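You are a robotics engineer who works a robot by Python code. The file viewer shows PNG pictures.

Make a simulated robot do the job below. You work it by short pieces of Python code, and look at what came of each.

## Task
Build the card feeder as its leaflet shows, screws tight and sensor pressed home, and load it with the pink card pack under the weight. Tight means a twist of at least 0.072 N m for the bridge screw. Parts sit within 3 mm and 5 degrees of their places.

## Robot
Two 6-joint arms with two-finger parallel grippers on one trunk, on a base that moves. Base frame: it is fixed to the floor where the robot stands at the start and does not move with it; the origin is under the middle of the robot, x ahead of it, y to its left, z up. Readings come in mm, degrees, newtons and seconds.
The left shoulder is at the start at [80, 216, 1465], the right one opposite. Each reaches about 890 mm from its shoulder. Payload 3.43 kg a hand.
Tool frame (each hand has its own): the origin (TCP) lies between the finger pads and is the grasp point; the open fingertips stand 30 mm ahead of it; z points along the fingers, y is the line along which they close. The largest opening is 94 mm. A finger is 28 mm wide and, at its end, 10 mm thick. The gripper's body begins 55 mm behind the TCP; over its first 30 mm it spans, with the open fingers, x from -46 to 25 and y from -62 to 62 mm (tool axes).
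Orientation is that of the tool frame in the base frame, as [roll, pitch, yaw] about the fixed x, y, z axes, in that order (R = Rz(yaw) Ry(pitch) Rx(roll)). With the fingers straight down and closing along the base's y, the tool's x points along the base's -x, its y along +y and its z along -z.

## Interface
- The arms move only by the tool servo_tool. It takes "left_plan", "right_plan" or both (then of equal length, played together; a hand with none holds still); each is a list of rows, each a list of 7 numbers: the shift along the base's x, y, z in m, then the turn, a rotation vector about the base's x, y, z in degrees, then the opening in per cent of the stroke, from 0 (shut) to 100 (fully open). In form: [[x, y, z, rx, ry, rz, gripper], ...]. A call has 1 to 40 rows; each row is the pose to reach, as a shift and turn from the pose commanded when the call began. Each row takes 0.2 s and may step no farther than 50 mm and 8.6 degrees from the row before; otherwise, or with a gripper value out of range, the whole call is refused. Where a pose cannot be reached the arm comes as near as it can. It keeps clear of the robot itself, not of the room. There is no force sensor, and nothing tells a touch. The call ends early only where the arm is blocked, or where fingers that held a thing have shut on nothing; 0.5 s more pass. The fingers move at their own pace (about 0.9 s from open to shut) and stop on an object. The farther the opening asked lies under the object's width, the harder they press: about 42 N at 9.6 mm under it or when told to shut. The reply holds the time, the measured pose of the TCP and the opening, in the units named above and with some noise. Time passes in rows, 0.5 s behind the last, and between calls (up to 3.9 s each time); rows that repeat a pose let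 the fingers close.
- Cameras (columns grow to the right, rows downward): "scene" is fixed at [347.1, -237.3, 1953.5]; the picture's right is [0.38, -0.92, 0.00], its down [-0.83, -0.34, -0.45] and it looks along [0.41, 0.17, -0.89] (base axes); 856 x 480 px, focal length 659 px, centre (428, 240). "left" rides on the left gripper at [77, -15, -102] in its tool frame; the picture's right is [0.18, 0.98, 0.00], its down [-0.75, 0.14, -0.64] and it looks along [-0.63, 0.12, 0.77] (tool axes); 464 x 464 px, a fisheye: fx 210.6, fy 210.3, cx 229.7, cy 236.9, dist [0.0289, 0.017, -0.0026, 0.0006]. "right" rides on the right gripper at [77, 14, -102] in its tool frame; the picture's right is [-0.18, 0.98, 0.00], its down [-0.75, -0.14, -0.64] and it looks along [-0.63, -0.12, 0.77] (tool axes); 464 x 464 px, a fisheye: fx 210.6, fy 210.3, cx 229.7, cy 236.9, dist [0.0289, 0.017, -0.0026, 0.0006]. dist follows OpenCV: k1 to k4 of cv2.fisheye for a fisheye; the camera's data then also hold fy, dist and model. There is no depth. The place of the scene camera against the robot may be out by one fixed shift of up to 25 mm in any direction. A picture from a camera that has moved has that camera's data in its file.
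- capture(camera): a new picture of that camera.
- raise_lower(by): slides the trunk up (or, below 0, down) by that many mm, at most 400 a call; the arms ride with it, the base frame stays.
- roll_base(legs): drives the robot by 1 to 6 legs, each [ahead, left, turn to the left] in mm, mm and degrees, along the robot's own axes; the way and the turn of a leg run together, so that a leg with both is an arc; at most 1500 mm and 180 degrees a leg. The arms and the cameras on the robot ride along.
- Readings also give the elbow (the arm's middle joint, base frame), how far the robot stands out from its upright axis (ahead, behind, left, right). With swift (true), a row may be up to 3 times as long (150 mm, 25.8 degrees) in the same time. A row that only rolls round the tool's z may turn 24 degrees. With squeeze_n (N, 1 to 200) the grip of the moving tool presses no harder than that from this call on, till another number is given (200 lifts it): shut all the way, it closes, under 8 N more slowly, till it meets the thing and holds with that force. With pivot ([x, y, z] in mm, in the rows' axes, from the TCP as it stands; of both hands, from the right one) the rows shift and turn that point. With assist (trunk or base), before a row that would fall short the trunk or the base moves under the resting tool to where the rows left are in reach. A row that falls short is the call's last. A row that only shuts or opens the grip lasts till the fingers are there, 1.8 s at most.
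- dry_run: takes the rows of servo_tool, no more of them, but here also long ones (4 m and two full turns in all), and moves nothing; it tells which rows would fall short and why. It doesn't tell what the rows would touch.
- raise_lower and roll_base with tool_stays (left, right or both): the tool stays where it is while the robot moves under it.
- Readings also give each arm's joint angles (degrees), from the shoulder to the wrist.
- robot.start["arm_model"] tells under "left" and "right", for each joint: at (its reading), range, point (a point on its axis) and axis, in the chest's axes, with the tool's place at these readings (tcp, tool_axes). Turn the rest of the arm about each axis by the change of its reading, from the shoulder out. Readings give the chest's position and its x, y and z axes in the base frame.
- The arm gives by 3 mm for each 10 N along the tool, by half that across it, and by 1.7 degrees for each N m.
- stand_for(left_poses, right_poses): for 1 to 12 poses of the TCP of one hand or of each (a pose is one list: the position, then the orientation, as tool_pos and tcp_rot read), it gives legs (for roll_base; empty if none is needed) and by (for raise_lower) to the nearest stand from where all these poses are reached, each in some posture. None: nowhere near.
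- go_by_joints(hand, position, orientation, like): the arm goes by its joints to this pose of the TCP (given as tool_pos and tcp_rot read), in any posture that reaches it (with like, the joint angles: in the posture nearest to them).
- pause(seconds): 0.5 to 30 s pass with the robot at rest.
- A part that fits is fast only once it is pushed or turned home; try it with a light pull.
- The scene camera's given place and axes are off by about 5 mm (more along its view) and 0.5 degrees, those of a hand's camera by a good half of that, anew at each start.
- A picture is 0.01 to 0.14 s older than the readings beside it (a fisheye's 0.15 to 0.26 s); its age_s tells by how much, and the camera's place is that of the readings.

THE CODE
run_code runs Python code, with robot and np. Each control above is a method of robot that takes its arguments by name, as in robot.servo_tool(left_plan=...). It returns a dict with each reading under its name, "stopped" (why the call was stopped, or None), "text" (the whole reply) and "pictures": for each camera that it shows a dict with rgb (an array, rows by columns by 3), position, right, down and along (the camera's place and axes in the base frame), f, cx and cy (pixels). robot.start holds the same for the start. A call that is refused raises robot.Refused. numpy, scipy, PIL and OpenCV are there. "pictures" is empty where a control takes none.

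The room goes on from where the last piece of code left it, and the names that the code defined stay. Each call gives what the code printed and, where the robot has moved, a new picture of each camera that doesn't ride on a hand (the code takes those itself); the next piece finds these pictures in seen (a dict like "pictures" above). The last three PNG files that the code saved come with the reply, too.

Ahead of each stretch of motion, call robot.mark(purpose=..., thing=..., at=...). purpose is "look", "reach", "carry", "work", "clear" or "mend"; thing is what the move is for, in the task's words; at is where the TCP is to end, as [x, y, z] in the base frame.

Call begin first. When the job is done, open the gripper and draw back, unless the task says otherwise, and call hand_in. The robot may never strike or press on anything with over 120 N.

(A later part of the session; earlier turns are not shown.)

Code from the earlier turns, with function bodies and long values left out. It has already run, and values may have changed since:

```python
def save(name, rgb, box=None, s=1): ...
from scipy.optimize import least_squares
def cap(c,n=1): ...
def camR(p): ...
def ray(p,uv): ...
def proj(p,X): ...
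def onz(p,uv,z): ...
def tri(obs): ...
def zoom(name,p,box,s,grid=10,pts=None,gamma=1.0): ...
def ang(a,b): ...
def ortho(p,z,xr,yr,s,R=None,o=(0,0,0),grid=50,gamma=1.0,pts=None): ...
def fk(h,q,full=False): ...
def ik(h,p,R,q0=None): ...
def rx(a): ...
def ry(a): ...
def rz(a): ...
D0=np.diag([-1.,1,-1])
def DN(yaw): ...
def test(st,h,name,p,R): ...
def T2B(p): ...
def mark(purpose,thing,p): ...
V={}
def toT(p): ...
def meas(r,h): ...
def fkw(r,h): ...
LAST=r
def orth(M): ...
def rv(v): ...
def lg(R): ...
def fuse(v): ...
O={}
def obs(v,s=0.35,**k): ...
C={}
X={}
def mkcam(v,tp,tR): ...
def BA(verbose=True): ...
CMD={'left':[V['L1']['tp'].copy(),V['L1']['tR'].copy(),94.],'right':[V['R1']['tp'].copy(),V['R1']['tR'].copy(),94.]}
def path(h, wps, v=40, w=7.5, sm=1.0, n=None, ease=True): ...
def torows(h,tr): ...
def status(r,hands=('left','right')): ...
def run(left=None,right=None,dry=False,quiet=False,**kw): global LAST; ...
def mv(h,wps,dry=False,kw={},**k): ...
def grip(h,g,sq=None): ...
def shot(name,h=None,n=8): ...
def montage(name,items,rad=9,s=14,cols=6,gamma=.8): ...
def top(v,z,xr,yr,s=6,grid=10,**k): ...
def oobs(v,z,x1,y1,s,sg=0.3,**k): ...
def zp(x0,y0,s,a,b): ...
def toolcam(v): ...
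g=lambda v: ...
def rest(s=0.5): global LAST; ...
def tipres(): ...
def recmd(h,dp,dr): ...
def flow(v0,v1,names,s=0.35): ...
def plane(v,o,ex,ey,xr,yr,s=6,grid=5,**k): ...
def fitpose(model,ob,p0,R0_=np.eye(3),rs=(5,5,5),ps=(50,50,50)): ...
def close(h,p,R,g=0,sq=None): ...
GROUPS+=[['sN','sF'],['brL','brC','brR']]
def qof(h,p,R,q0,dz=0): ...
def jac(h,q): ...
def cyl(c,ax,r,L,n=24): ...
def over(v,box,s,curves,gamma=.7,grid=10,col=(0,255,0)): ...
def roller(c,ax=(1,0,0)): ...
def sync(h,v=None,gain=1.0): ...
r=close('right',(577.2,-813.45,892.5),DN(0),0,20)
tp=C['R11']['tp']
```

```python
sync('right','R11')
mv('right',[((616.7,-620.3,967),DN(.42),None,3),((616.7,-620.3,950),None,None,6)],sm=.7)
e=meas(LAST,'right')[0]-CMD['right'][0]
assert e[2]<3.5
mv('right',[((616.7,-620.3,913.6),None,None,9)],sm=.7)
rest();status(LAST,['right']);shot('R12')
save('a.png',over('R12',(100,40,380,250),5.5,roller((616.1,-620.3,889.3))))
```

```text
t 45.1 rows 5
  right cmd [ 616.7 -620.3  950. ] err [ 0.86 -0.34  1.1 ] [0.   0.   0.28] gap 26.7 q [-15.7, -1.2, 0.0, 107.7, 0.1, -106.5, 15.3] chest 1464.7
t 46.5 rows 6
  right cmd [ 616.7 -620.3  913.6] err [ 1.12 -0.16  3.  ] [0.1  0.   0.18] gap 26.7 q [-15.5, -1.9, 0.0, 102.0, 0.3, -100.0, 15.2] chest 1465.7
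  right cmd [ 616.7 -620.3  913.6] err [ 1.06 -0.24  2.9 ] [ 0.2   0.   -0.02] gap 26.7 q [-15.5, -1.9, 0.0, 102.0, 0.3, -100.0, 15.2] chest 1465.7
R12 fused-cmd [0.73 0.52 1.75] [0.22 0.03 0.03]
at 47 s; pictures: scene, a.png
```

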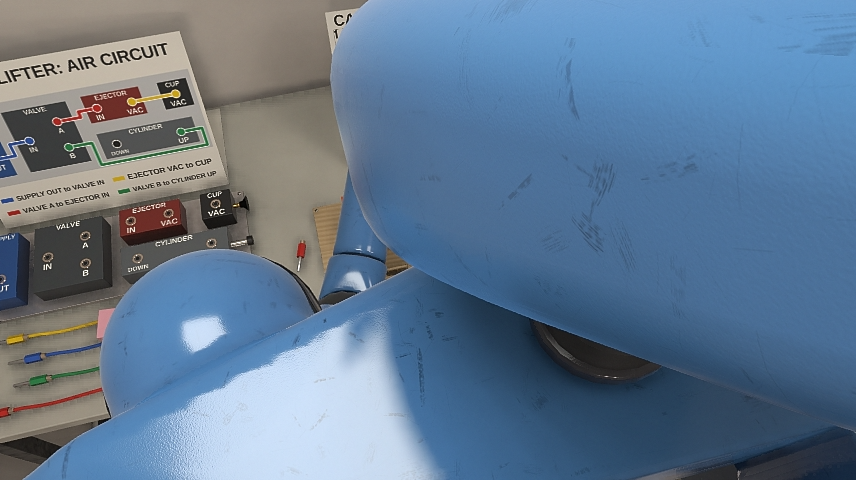

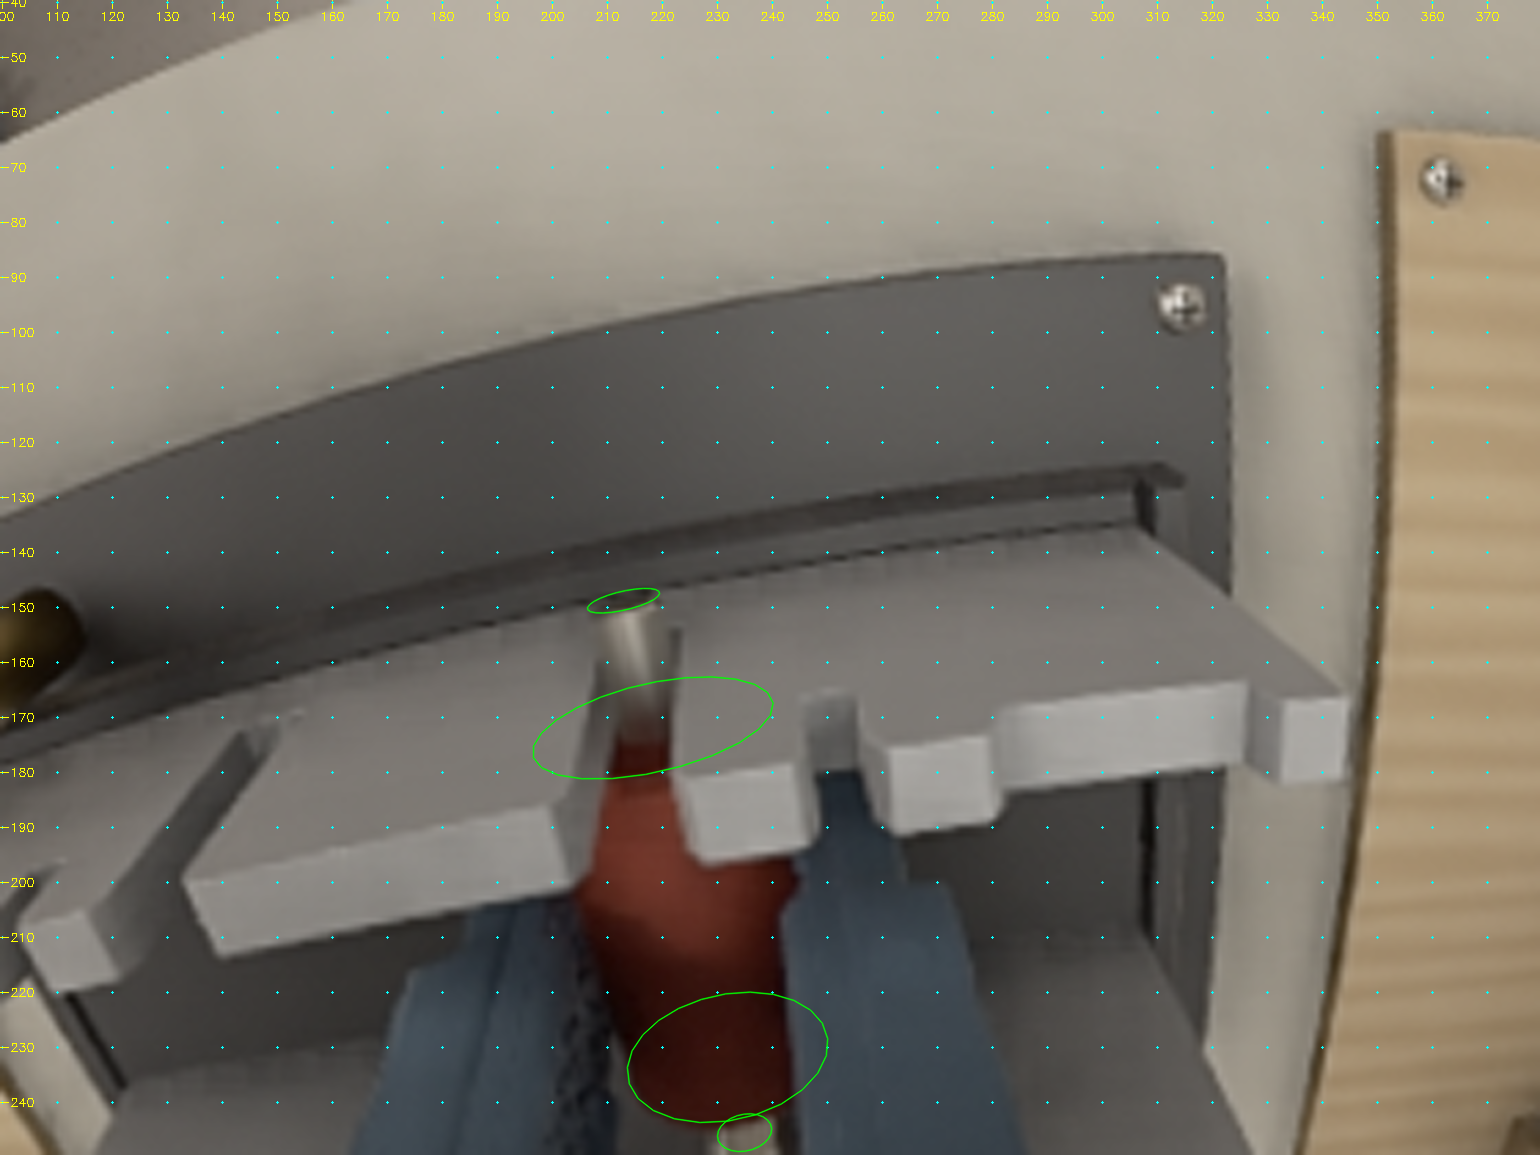

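```python
mark('clear','roller',(616.7,-620.3,972))
grip('right',36)
recmd('right',(0.6,-0.5,1.5),(0.05,0,0))
mark('reach','second roller',(577.35,-873,892.5))
mv('right',[((617,-620.5,974),None,None,25),((580,-855,974),DN(0),42),((577.35,-873,950),None,None,25),((577.35,-873,910),None,None,15)])
sync('right',gain=.9)
mv('right',[((577.35,-873,892.5),DN(0),None)],v=10,sm=.7)
sync('right',gain=.4)
r=close('right',(577.35,-873,892.5),DN(0),0,20)
assert 24<r['right_finger_gap']<29.5
mark('carry','second roller',(616.5,-666,914))
mv('right',[((577.35,-873,915),None,None,15),((585,-840,980),None,None),((616.3,-686,985),DN(.3),None),((616.3,-666.8,983),None,None,20),((616.3,-666.8,973),None,None,8)])
rest();status(LAST,['right']);shot('R13')
tp=C['R13']['tp']
save('a.png',over('R13',(100,60,380,260),5.5,roller(tp+[0,0,-24.5])+roller((616.1,-620.3,889.3))))
montage('b.png',[('R13',n) for n in ('b1','b2','pN','pF','t2','u1')])
```

```text
t 47.6 rows 1
  right cmd [ 616.7 -620.3  913.6] err [ 0.18 -1.95  2.3 ] [-0.2   0.2  -0.12] gap 35.6 q [-15.6, -1.8, 0.0, 101.8, -0.2, -100.1, 15.3] chest 1465.5
t 51.1 rows 15
  right cmd [ 577.35 -873.    910.  ] err [-1.08  0.04  0.9 ] [-0.1  0.2  0. ] gap 40.7 q [28.3, -4.0, 0.0, 103.3, -0.3, -99.3, -28.2] chest 1465.5
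t 52.4 rows 4
  right cmd [ 577.35 -873.    892.5 ] err [0.61 0.16 0.  ] [-0.2  0.1 -0.2] gap 40.7 q [28.4, -3.9, 0.0, 99.9, -0.3, -96.0, -28.3] chest 1465.5
t 54.4 rows 2
  right cmd [ 577.35 -873.    892.5 ] err [ 0.54 -0.28  0.1 ] [ 0.1 -0.3 -0.2] gap 26.8 q [28.8, -4.0, 0.0, 100.1, 0.4, -95.8, -28.6] chest 1465.5
t 57.1 rows 12
  right cmd [ 616.3 -666.8  973. ] err [ 0.21 -0.66 -1.5 ] [-0.1 -0.3  0.2] gap 26.8 q [-8.3, -2.2, 0.0, 112.6, -0.2, -110.1, 7.9] chest 1465.5
  right cmd [ 616.3 -666.8  973. ] err [ 0.15 -0.74 -1.5 ] [-0.2 -0.3  0.2] gap 26.8 q [-8.3, -2.3, 0.0, 112.6, -0.2, -110.1, 7.9] chest 1465.5
R13 fused-cmd [-0.06 -0.62 -1.27] [-0.2  -0.31  0.1 ]
at 58 s; pictures: scene, a.png, b.png
```

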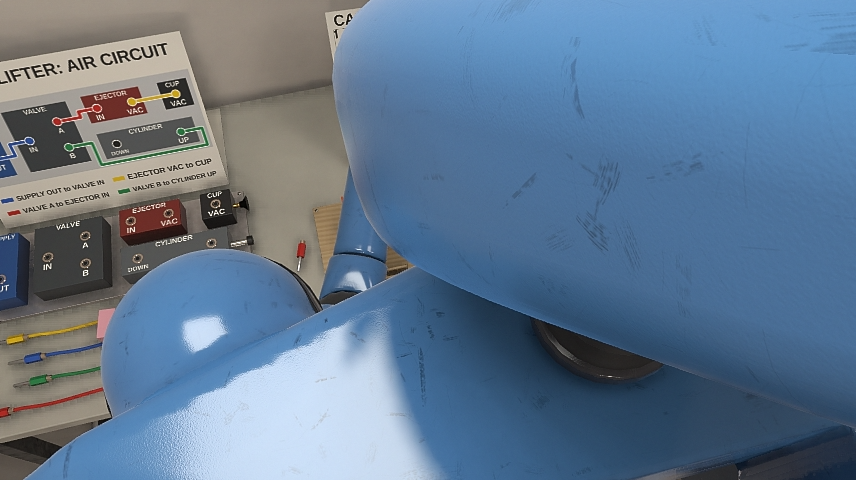

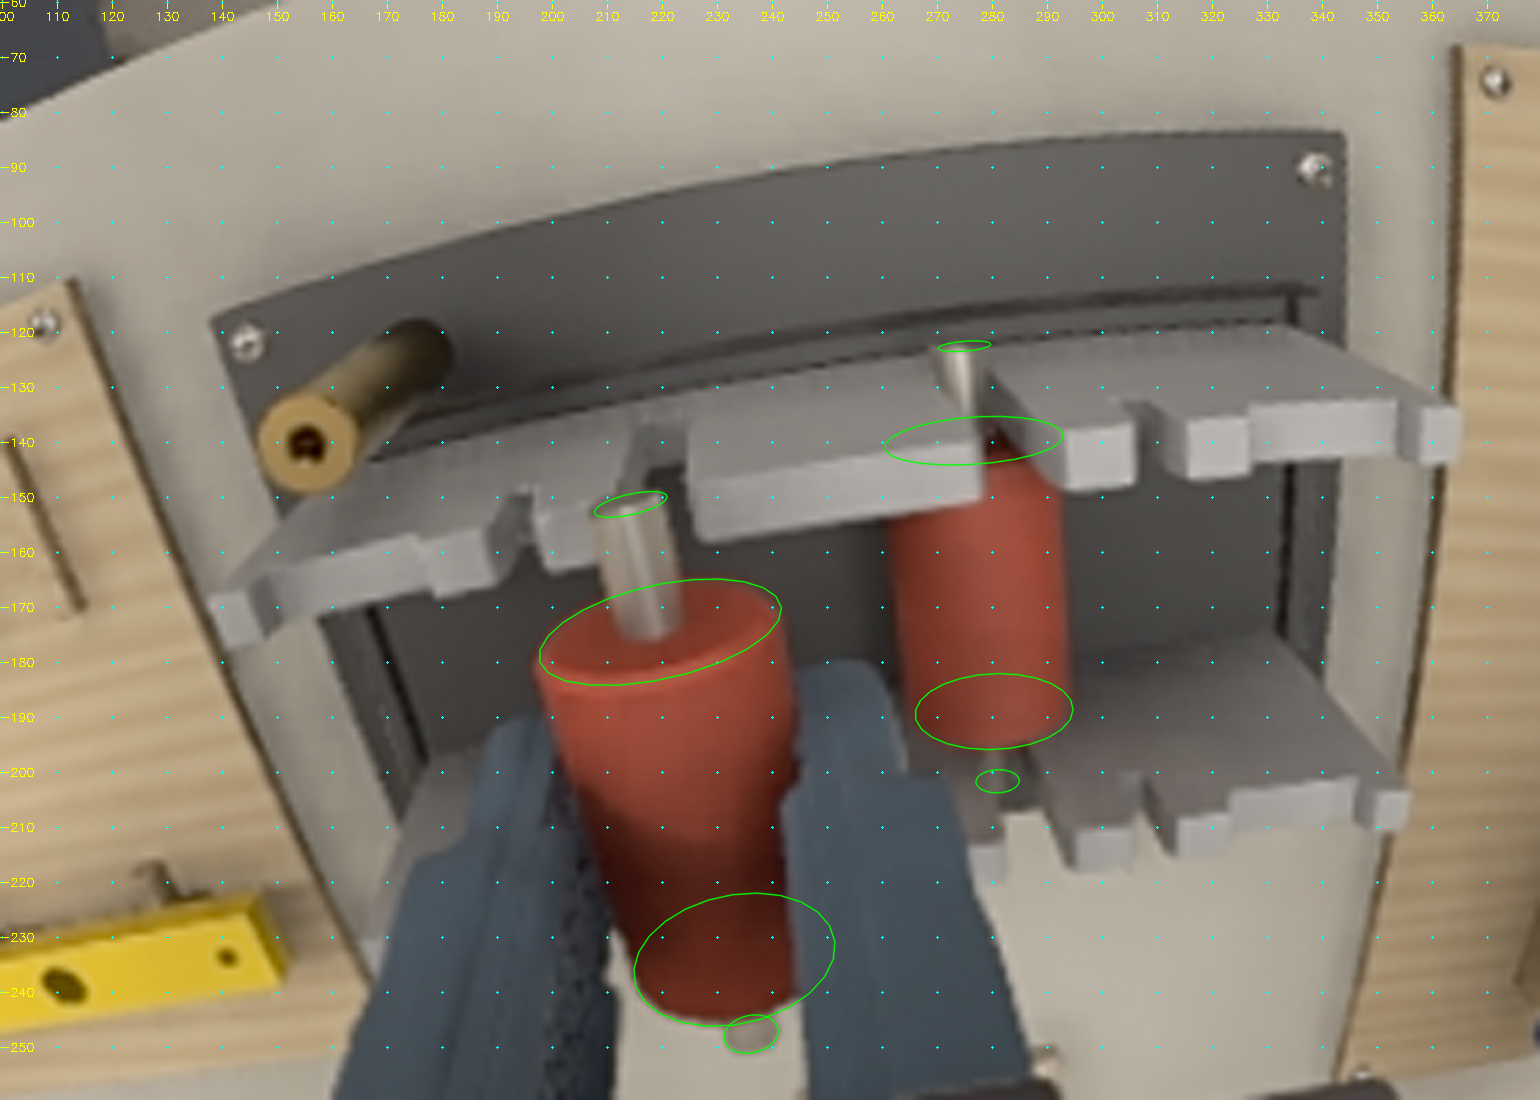

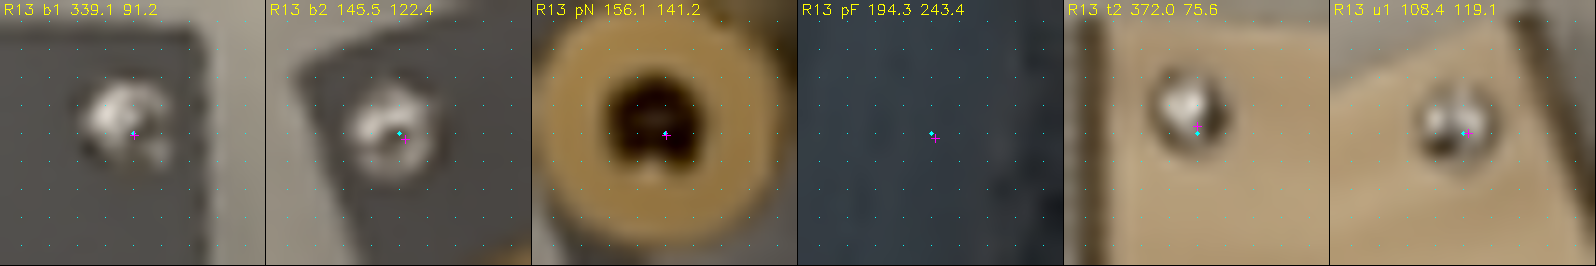

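```python
def locate(v):
    w=V[v];w['sig']=(0.8,0.09);l=[(n,o) for (u,n),o in O.items() if u==v and n in X];Pn=np.array([X[n] for n,o in l]);uv=np.array([o[0] for n,o in l]);sg=np.array([o[1] for n,o in l])
    def f(d):
        C[v]=mkcam(w,w['tp']+d[:3],rv(d[3:])@w['tR']);return np.r_[((proj(C[v],Pn)-uv)/sg[:,None]).ravel(),d[:3]/w['sig'][0],d[3:]/w['sig'][1]]
    s=least_squares(f,np.zeros(6),loss='soft_l1',f_scale=2);f(s.x);e=proj(C[v],Pn)-uv
    print(v,'corr',s.x,'tp',C[v]['tp'],'-cmd',C[v]['tp']-w['cmd'][0],lg(C[v]['tR']@w['cmd'][1].T),'rms',np.sqrt((e**2).mean()).round(2),[(n,ee.round(1)) for (n,o),ee in zip(l,e) if np.abs(ee).max()>.7])
obs('R13',b1=(338.5,90.3),b2=(144.5,121.9),pN=(155.3,140.3),t2=(371.4,74.5),u1=(107.6,118.5))
obs('R13',**{n:zp(100,60,5.5,*p) for n,p in dict(vA=(1440,435),vB=(1218,448),vC=(1101,458),wC=(1102,848),wB=(1202,836),brL=(227,957),brC=(64,987)).items()})
locate('R13');sync('right','R13')
mv('right',[((615.9,-666.05,968),DN(.42),None,3),((615.8,-666.05,950),None,None,6)],sm=.7)
e=meas(LAST,'right')[0]-CMD['right'][0]
assert e[2]<3.5
mv('right',[((615.8,-666.05,913.2),None,None,9)],sm=.7)
rest();status(LAST,['right']);shot('R14')
save('a.png',over('R14',(100,40,380,250),5.5,roller((616.1,-620.3,889.3))+roller((616.3,-666.05,889.3))))
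```

```text
R13 corr [ 0.85  0.65  0.1   0.02 -0.01 -0.  ] tp [ 617.09 -666.77  971.83] -cmd [ 0.79  0.03 -1.17] [-0.18 -0.32  0.09] rms 0.25 [('wC', array([ 0.9, -0. ]))]
t 59.2 rows 6
  right cmd [ 615.8  -666.05  950.  ] err [-0.28 -1.06  0.  ] [ 0.3   0.1  -0.02] gap 26.8 q [-8.0, -3.1, 0.0, 109.4, 0.3, -106.3, 7.8] chest 1465.5
t 60.7 rows 6
  right cmd [ 615.8  -666.05  913.2 ] err [-0.35 -0.14  1.7 ] [ 0.2   0.   -0.02] gap 26.8 q [-8.2, -3.8, 0.0, 103.7, 0.2, -99.8, 7.9] chest 1465.6
  right cmd [ 615.8  -666.05  913.2 ] err [-0.35 -0.14  1.7 ] [ 0.2   0.   -0.02] gap 26.8 q [-8.2, -3.8, 0.0, 103.8, 0.2, -99.8, 7.9] chest 1465.5
R14 fused-cmd [-0.28  0.15  1.57] [ 0.21 -0.06 -0.04]
at 61 s; pictures: scene, a.png
```

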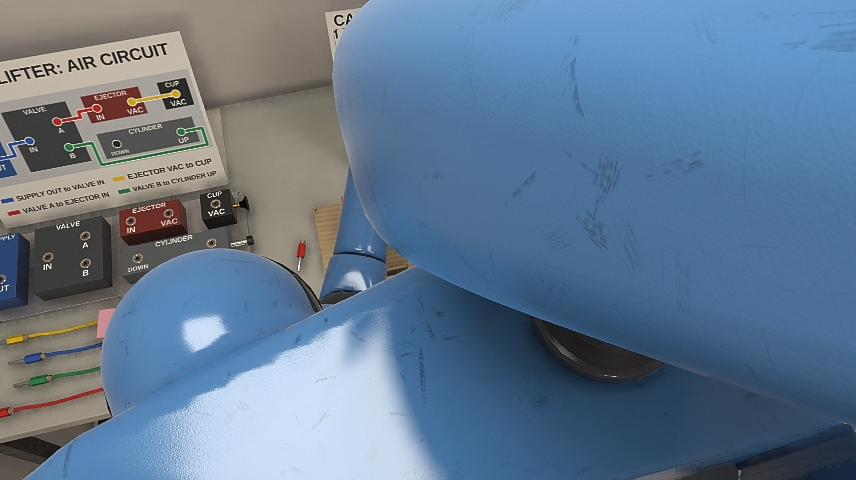

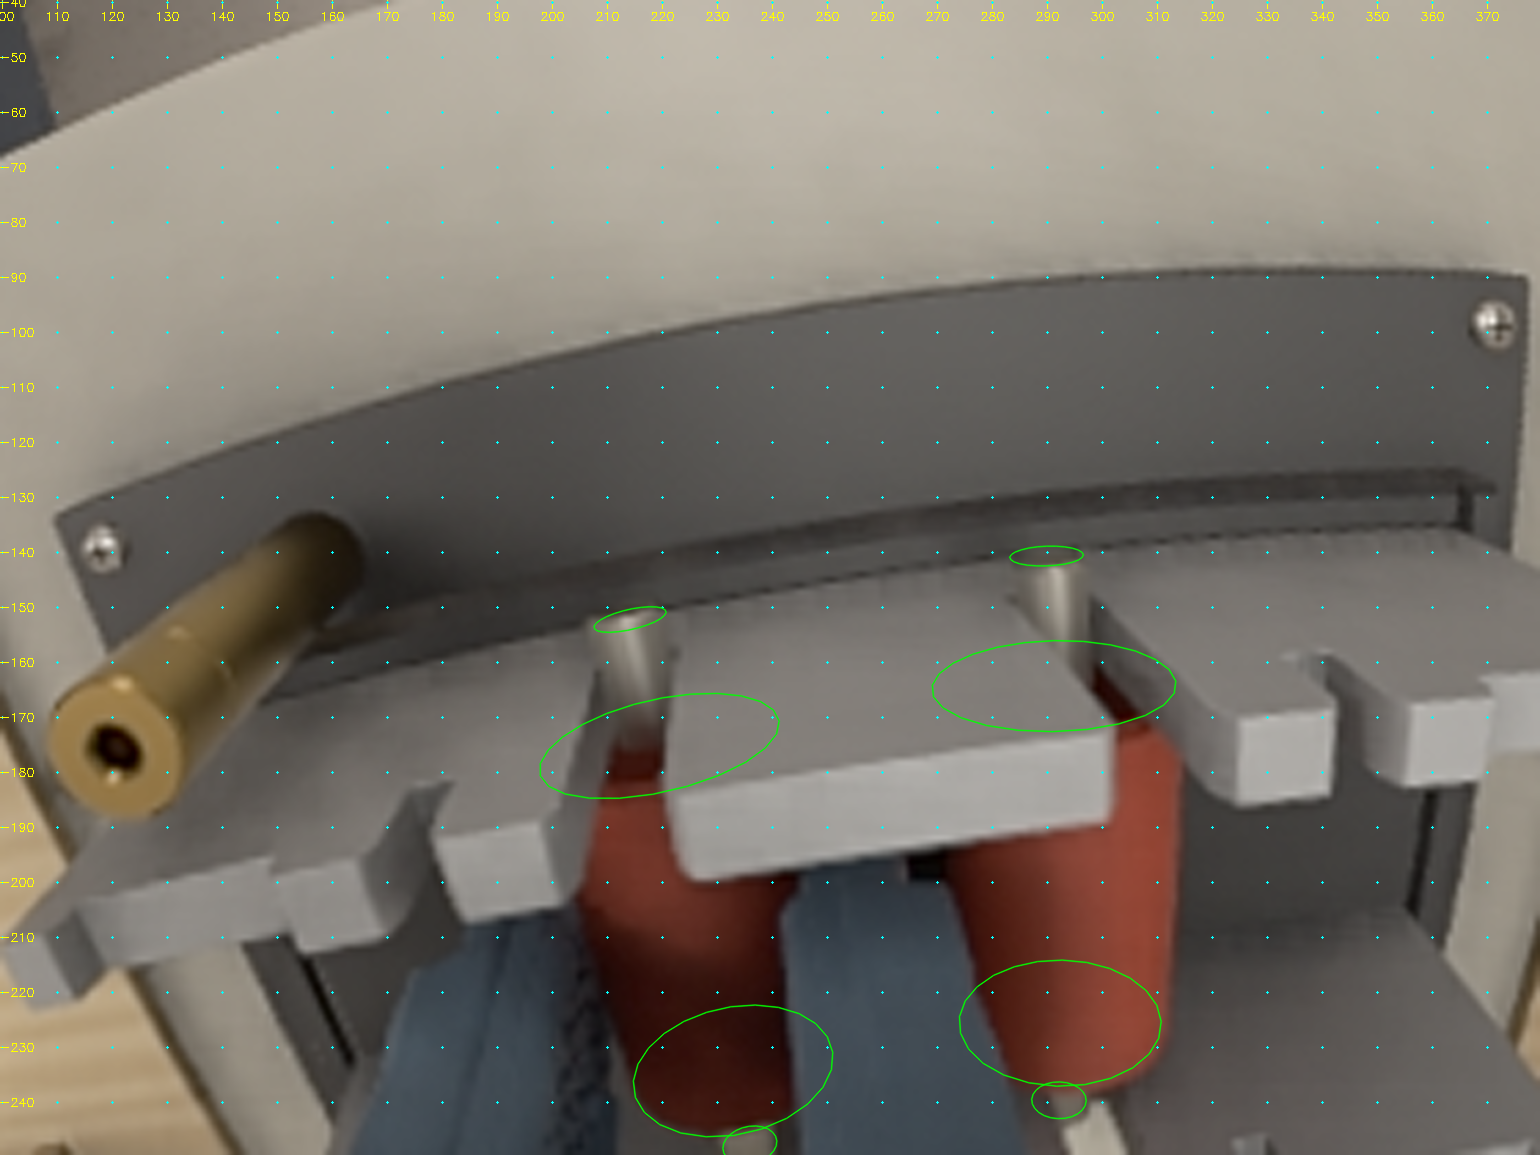

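```python
save('a.png',np.vstack([np.hstack([plane(v,(0,y,0),(0,0,1),(-1,0,0),(845,915),(-795,-685),7,grid=5,gamma=.6) for y in (-370.9,-450.8)]) for v in ('L6','L3b')]))
save('b.png',np.hstack([top(v,906.6,(690,790),(-470,-355),7,grid=5,gamma=.6) for v in ('L10','L1')]))
```

```text
at 61 s; pictures: a.png, b.png
```

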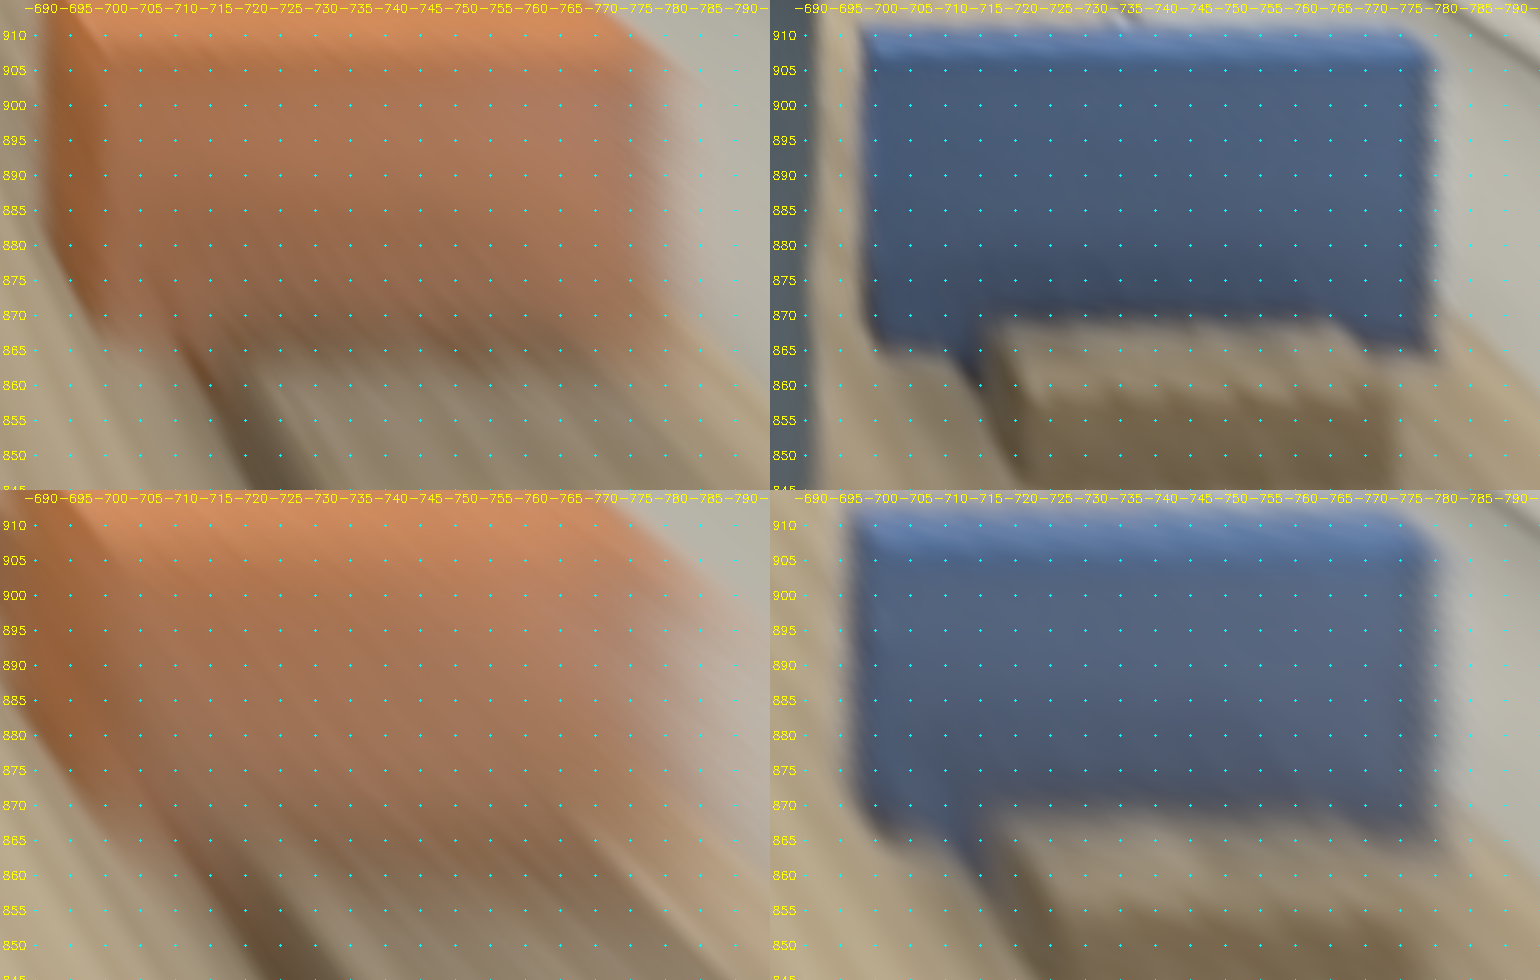

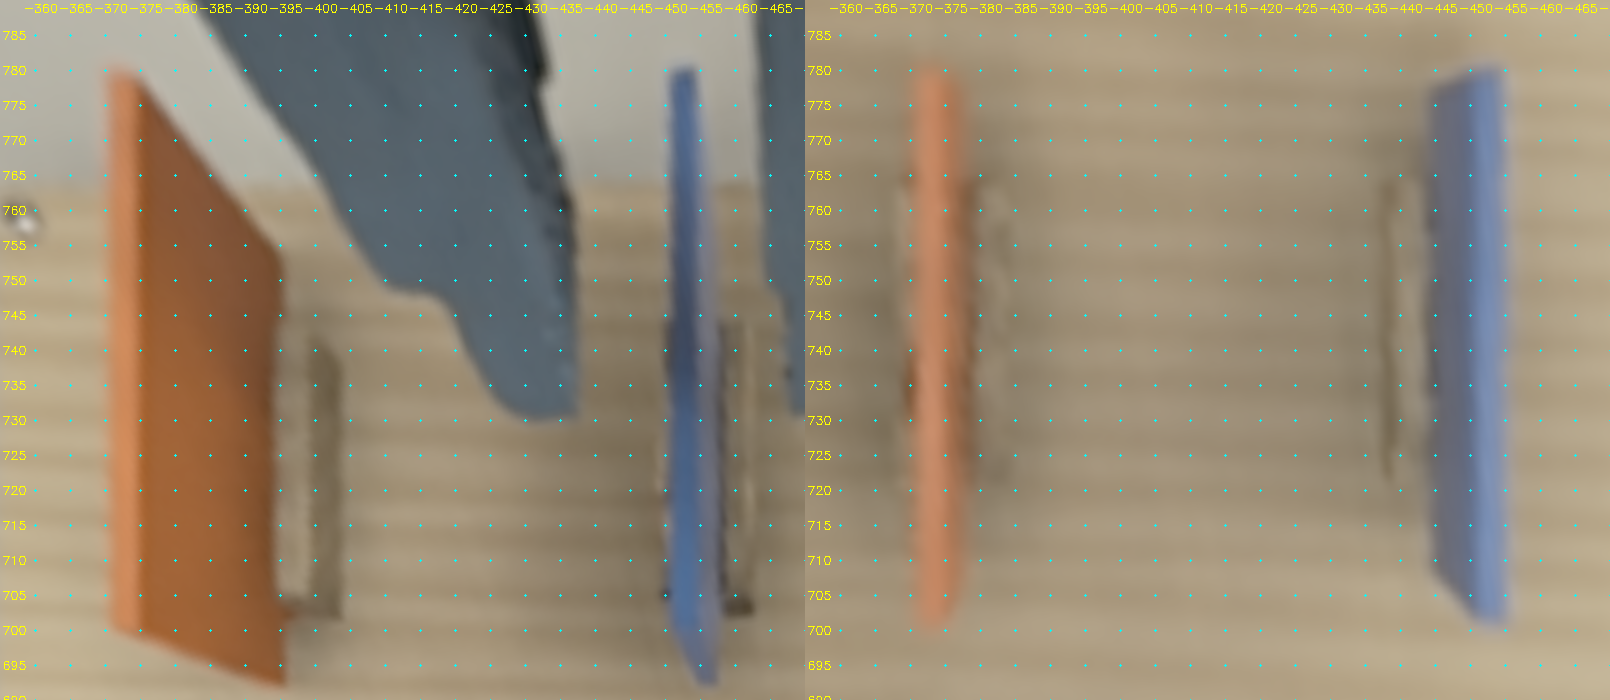

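```python
mark('clear','second roller',(616,-666,972))
grip('right',35)
sync('left','L10');recmd('right',(0,-0.5,1),(0,0,0))
mark('reach','blue plate',(740.5,-452.7,918.5))
tr=path('right',[((615.8,-666.5,972),None,None,25),((678,-830,972),DN(80),40),((682.1,-843.3,940),DN(90.25),None,20)])
tl=path('left',[((740.5,-452.7,945),DN(.78),20,3),((740.5,-452.7,918.5),None,None,4)],n=len(tr))
run(tl,tr)
sync('left',gain=.7)
r=close('left',(740.5,-452.7,918.5),DN(.78),0,15)
assert 2<r['left_finger_gap']<5.5
mark('carry','blue plate',(615.9,-602.2,968.7))
mv('left',[((740.5,-452.7,945),None,None,14),((725,-470,1000),None,None),((625,-592,1004),DN(.42),None),((615.9,-602.2,1003),None,None,12),((615.9,-602.2,997),None,None,6)])
rest();status(LAST);shot('L15');shot('R15')
def plate(c,R=np.eye(3)):
    o=np.array([(-40,0),(40,0),(40,-42),(25,-42),(25,-52),(-25,-52),(-25,-42),(-40,-42),(-40,0)],float)
    return [np.array(c)+np.c_[o[:,0],np.full(len(o),s),o[:,1]]@R.T for s in (-2,2)]
tp,tR=C['L15']['tp'],C['L15']['tR']@D0.T
save('a.png',over('L15',(90,55,330,260),6,plate(tp+tR@[0,0,-12],tR)))
montage('b.png',[('L15',n) for n in ('b1','b2','pN','pF','t2','u1','vA','vB','vC','vD','vB2','vE')])
save('c.png',V['R15']['rgb'],None,2.5)
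```

```text
t 61.9 rows 1
  right cmd [ 615.8  -666.05  913.2 ] err [-2.27 -0.22 -0.1 ] [ 0.2   0.   -0.02] gap 34.3 q [-8.2, -4.0, 0.0, 103.8, 0.2, -99.7, 7.9] chest 1464.2
t 65.8 rows 17
  left cmd [ 740.5 -452.7  918.5] err [0.87 1.06 0.2 ] [-0.    0.2  -0.08] gap 21.4 q [-20.3, 21.6, 0.0, 72.0, 0.0, -93.7, 20.9] chest 1464.2
  right cmd [ 682.1 -843.3  940. ] err [-1.27 -0.74 -0.8 ] [0.3  0.1  0.05] gap 40.7 q [18.2, 9.8, 0.0, 92.2, 0.1, -102.3, -108.4] chest 1464.2
t 67.9 rows 2
  left cmd [ 740.5 -452.7  918.5] err [ 0.01 -0.29  0.7 ] [ 0.   -0.2   0.02] gap 2.9 q [-20.5, 21.3, 0.0, 72.4, -0.1, -93.5, 21.0] chest 1464.2
t 70.7 rows 12
  left cmd [ 615.9 -602.2  997. ] err [ 0.13 -0.22 -0.1 ] [ 0.   -0.2   0.38] gap 2.9 q [-44.1, 18.0, 0.0, 91.6, -0.1, -109.4, 44.7] chest 1464.2
  left cmd [ 615.9 -602.2  997. ] err [ 0.32 -0.12  0.  ] [ 0.   -0.2   0.38] gap 2.9 q [-44.1, 18.0, 0.0, 91.6, -0.1, -109.4, 44.7] chest 1464.2
  right cmd [ 682.1 -843.3  940. ] err [-1.37 -0.54 -0.6 ] [ 0.3   0.1  -0.05] gap 40.7 q [18.1, 9.8, 0.0, 92.3, 0.1, -102.3, -108.3] chest 1464.2
L15 fused-cmd [ 0.38 -0.75  0.22] [-0.01 -0.19  0.33]
R15 fused-cmd [-1.3  -0.13 -1.11] [ 0.23  0.16 -0.02]
at 71 s; pictures: scene, a.png, b.png, c.png
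```

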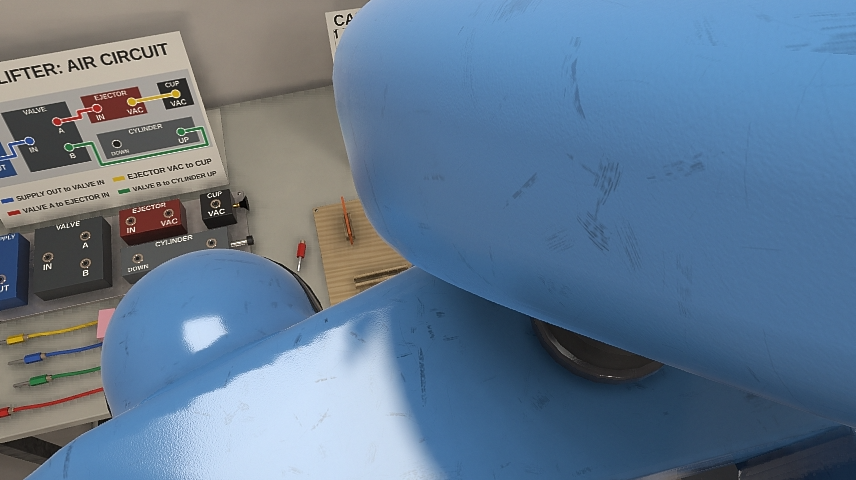

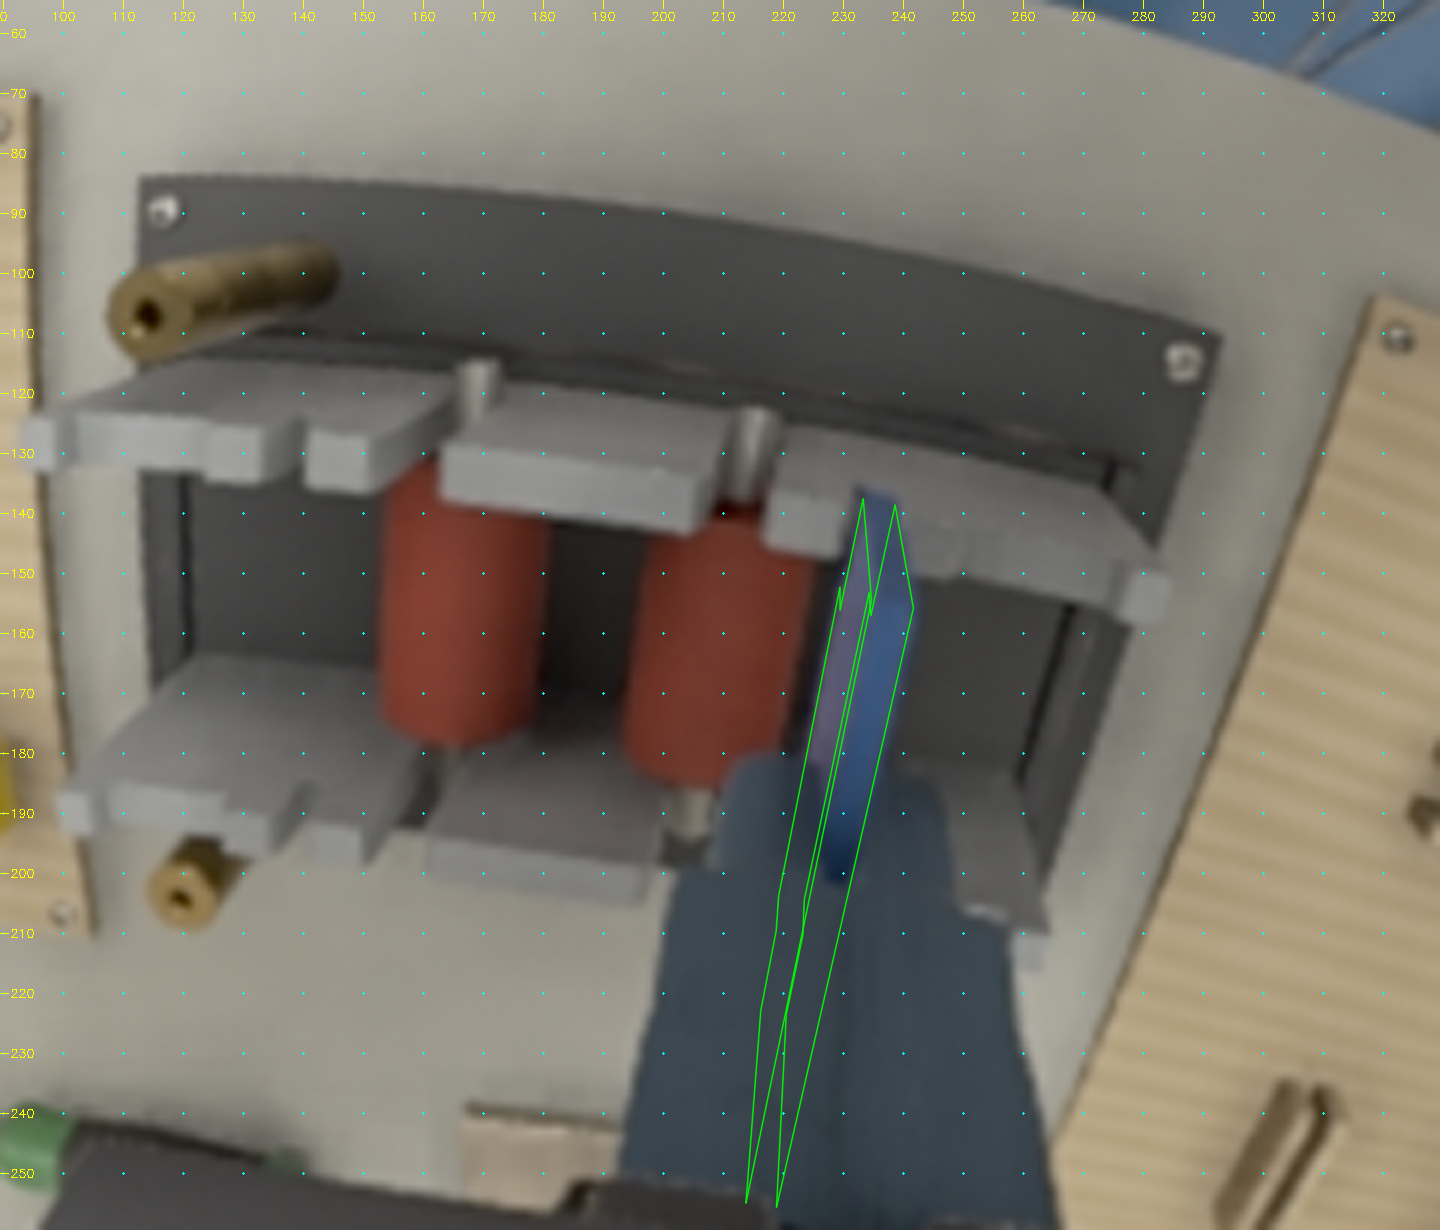

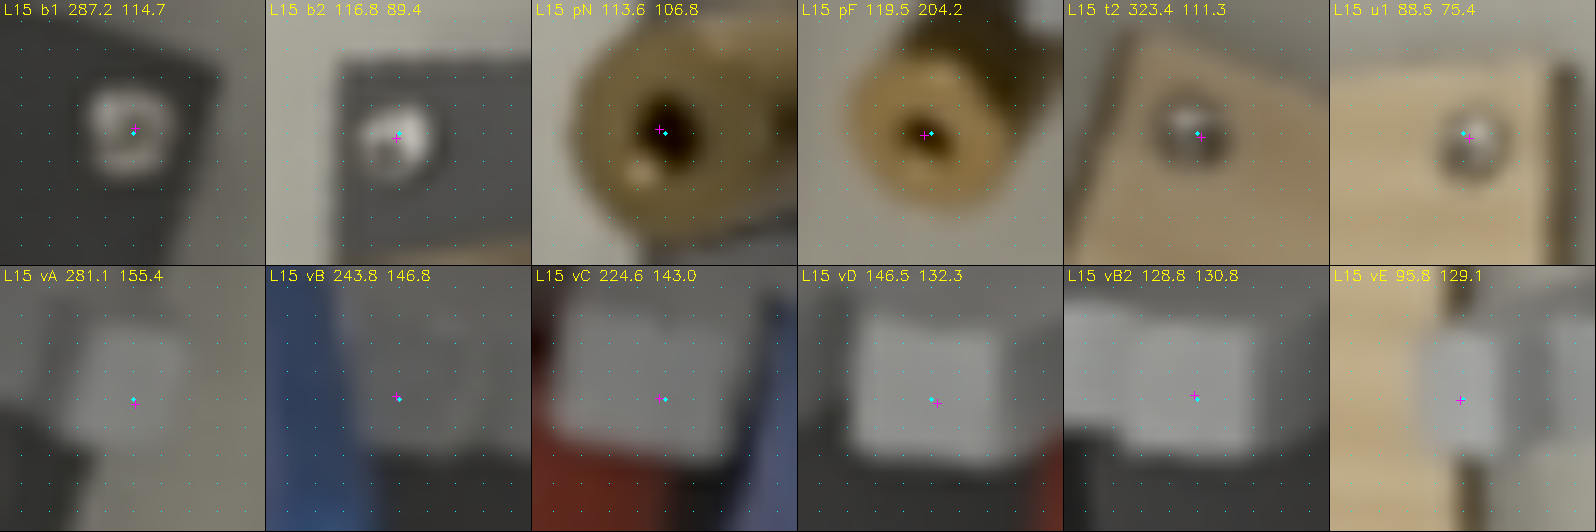

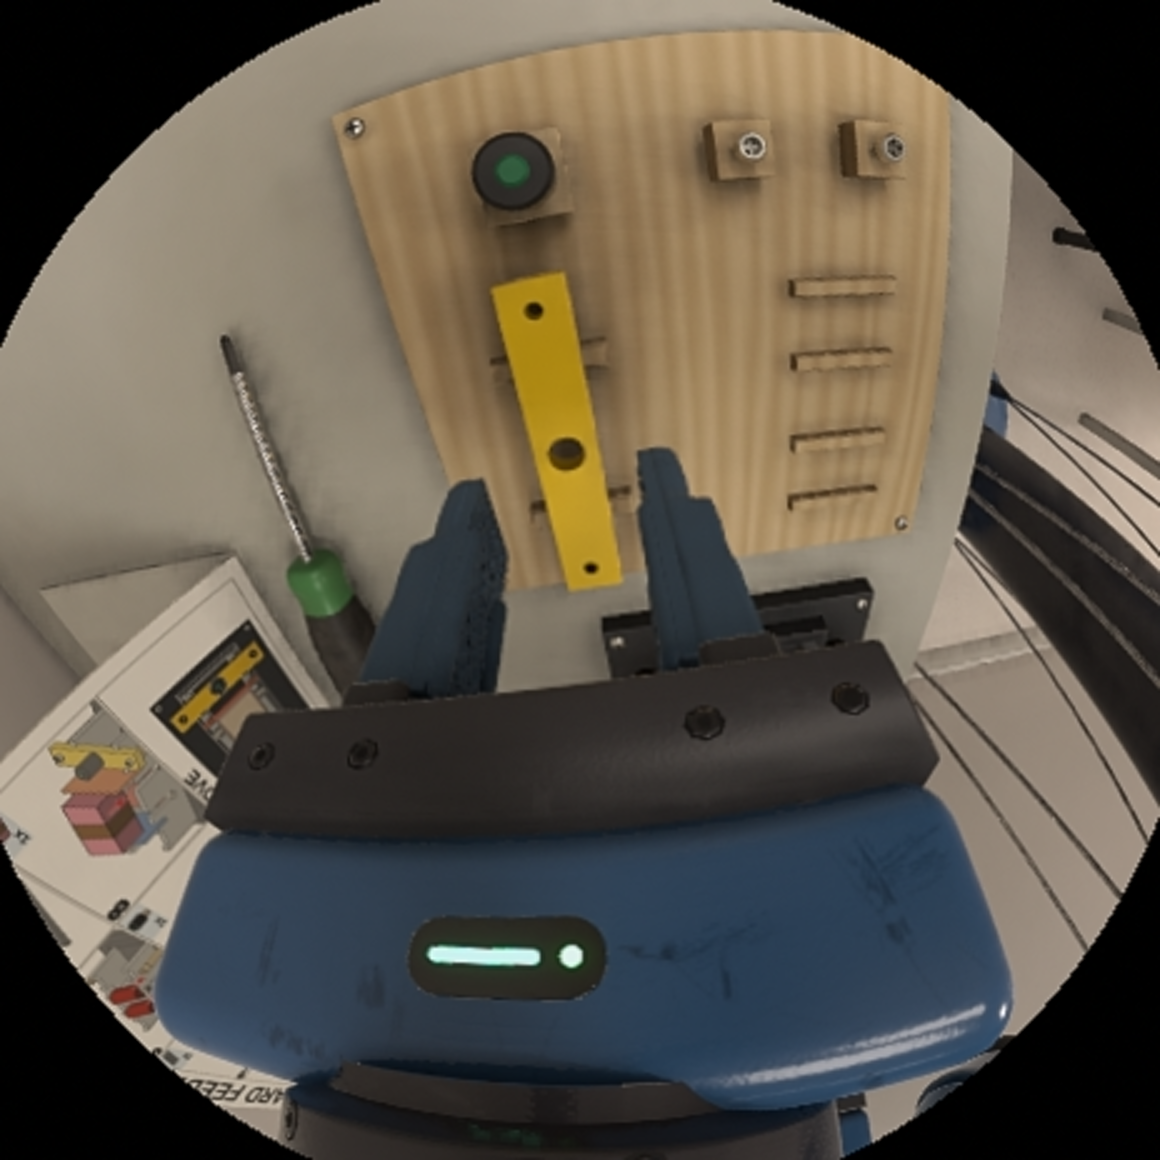

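```python
obs('L15',b1=(286.7,114.9),b2=(116.7,89.6),pN=(114.2,107.1),pF=(119.6,204.3),t2=(322.6,111.1),u1=(88.8,75.7))
locate('L15')
tp,tR=C['L15']['tp'],C['L15']['tR']@D0.T
save('a.png',np.hstack([over('L15',(205,120,265,205),12,plate(tp+tR@[0,0,-12],tR)),over('L10',(205,120,265,205),12,plate((740.5,-452.7,906.6),rz(.78)))]))
save('b.png',top('L15',928.3,(570,660),(-740,-545),7,gamma=.7,grid=5))
```

```text
L15 corr [-0.28  0.13  0.77  0.03  0.02 -0.02] tp [ 616.   -602.82  997.99] -cmd [ 0.1  -0.62  0.99] [ 0.02 -0.17  0.31] rms 0.19 []
at 71 s; pictures: a.png, b.png
```

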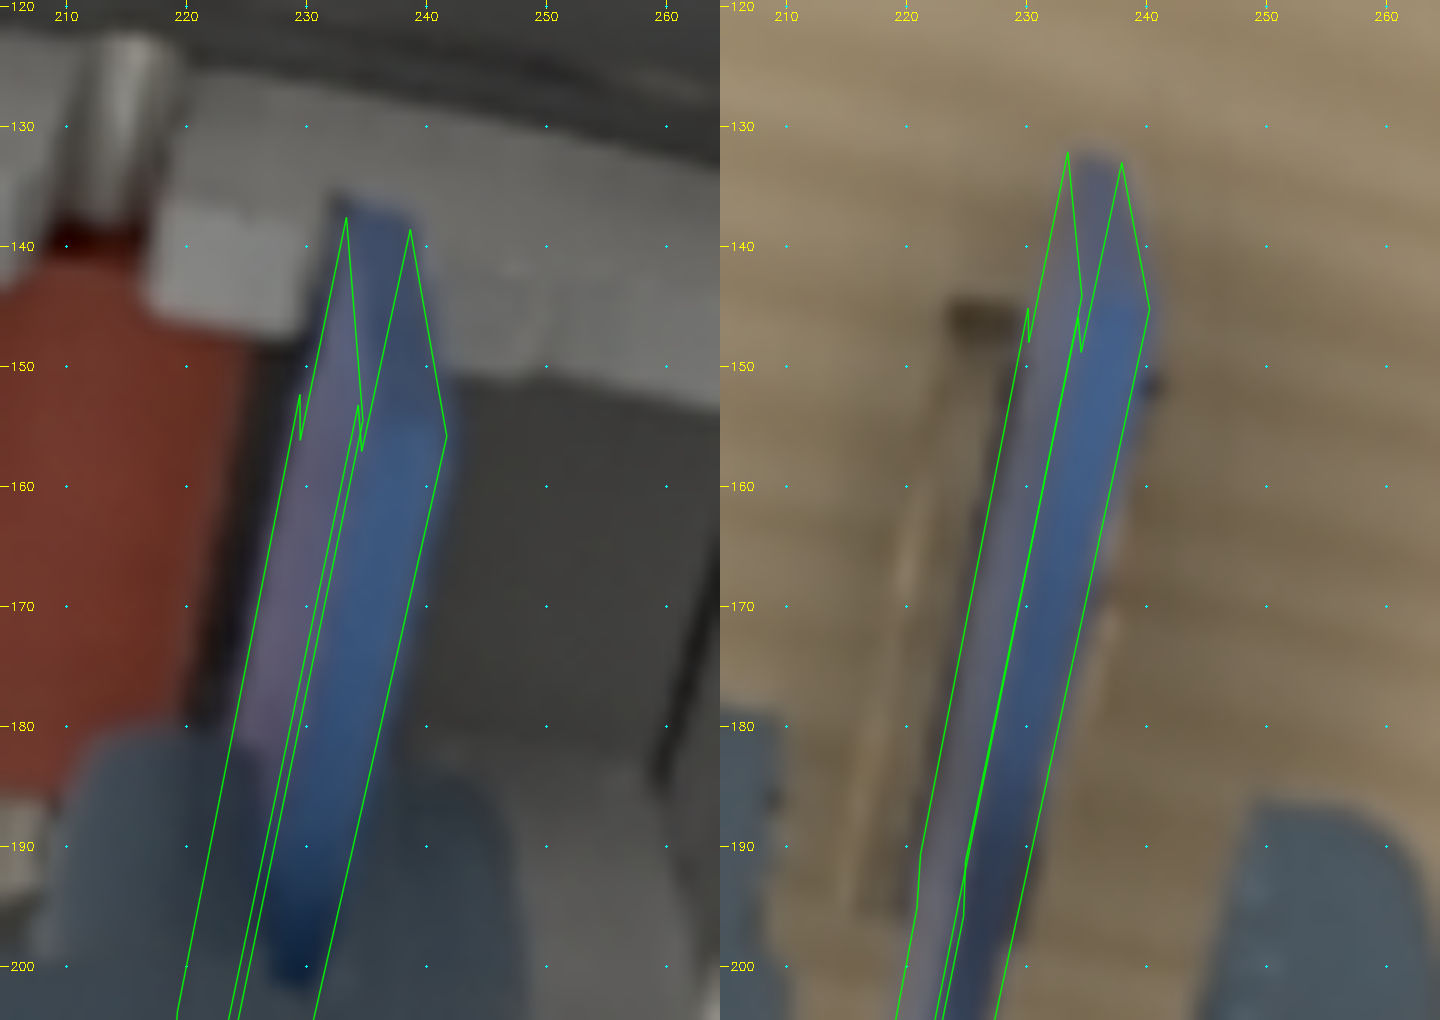

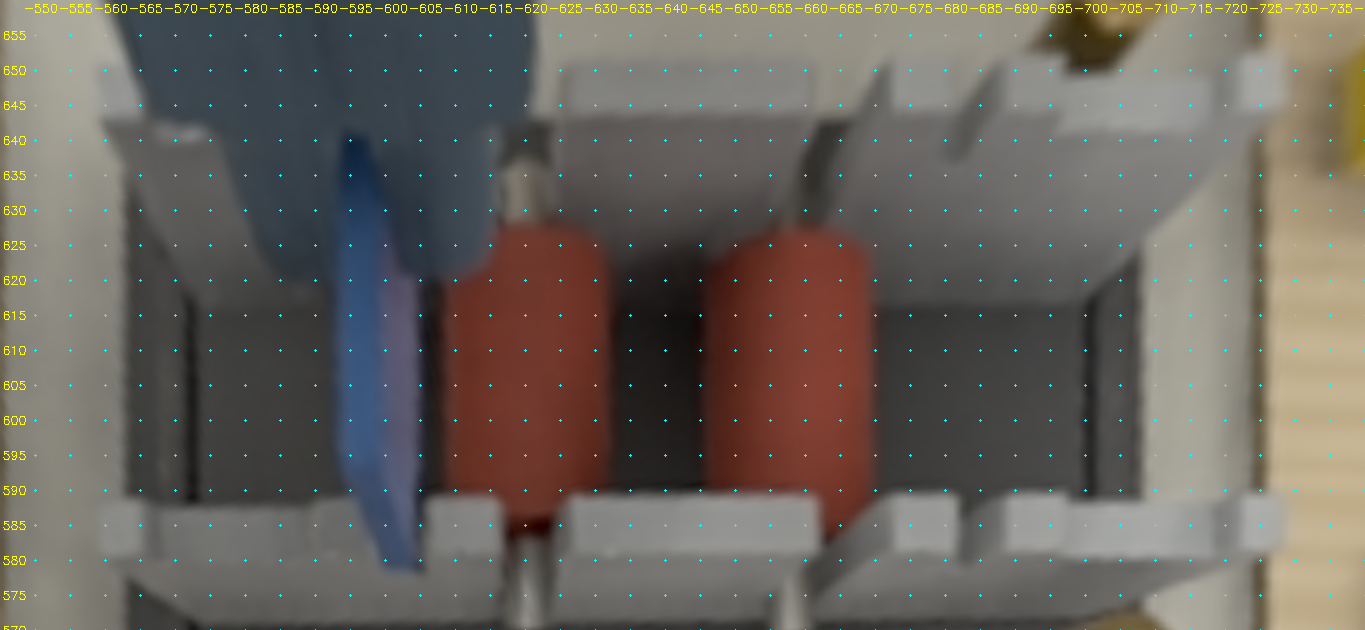

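```python
sync('left','L15')
mv('left',[((616.5,-602.2,995),DN(.45),None,3),((616.5,-602.2,977),None,None,5)],sm=.7)
e=meas(LAST,'left')[0]-CMD['left'][0]
assert e[2]<2.5
mv('left',[((616.5,-602.2,968.8),None,None,5)],sm=.5)
rest();status(LAST,['left']);shot('L16')
save('a.png',over('L16',(90,55,330,260),6,plate((615.9,-602.2,956.6),rz(.45))))
```

```text
t 72.8 rows 7
  left cmd [ 616.5 -602.2  977. ] err [-0.15  0.91 -0.6 ] [-0.1  -0.2  -0.25] gap 2.9 q [-43.9, 17.3, 0.0, 88.8, -0.1, -106.0, 44.0] chest 1464.2
t 73.6 rows 3
  left cmd [ 616.5 -602.2  968.8] err [-0.42  0.36  0.9 ] [-0.1  -0.3  -0.25] gap 2.9 q [-44.0, 17.1, 0.0, 87.7, -0.1, -104.7, 44.0] chest 1464.3
  left cmd [ 616.5 -602.2  968.8] err [-0.42  0.36  0.9 ] [-0.1  -0.3  -0.25] gap 2.9 q [-44.0, 17.1, 0.0, 87.7, -0.1, -104.7, 44.0] chest 1464.2
L16 fused-cmd [ 0.07 -0.05  1.1 ] [-0.06 -0.31 -0.21]
at 74 s; pictures: scene, a.png
```

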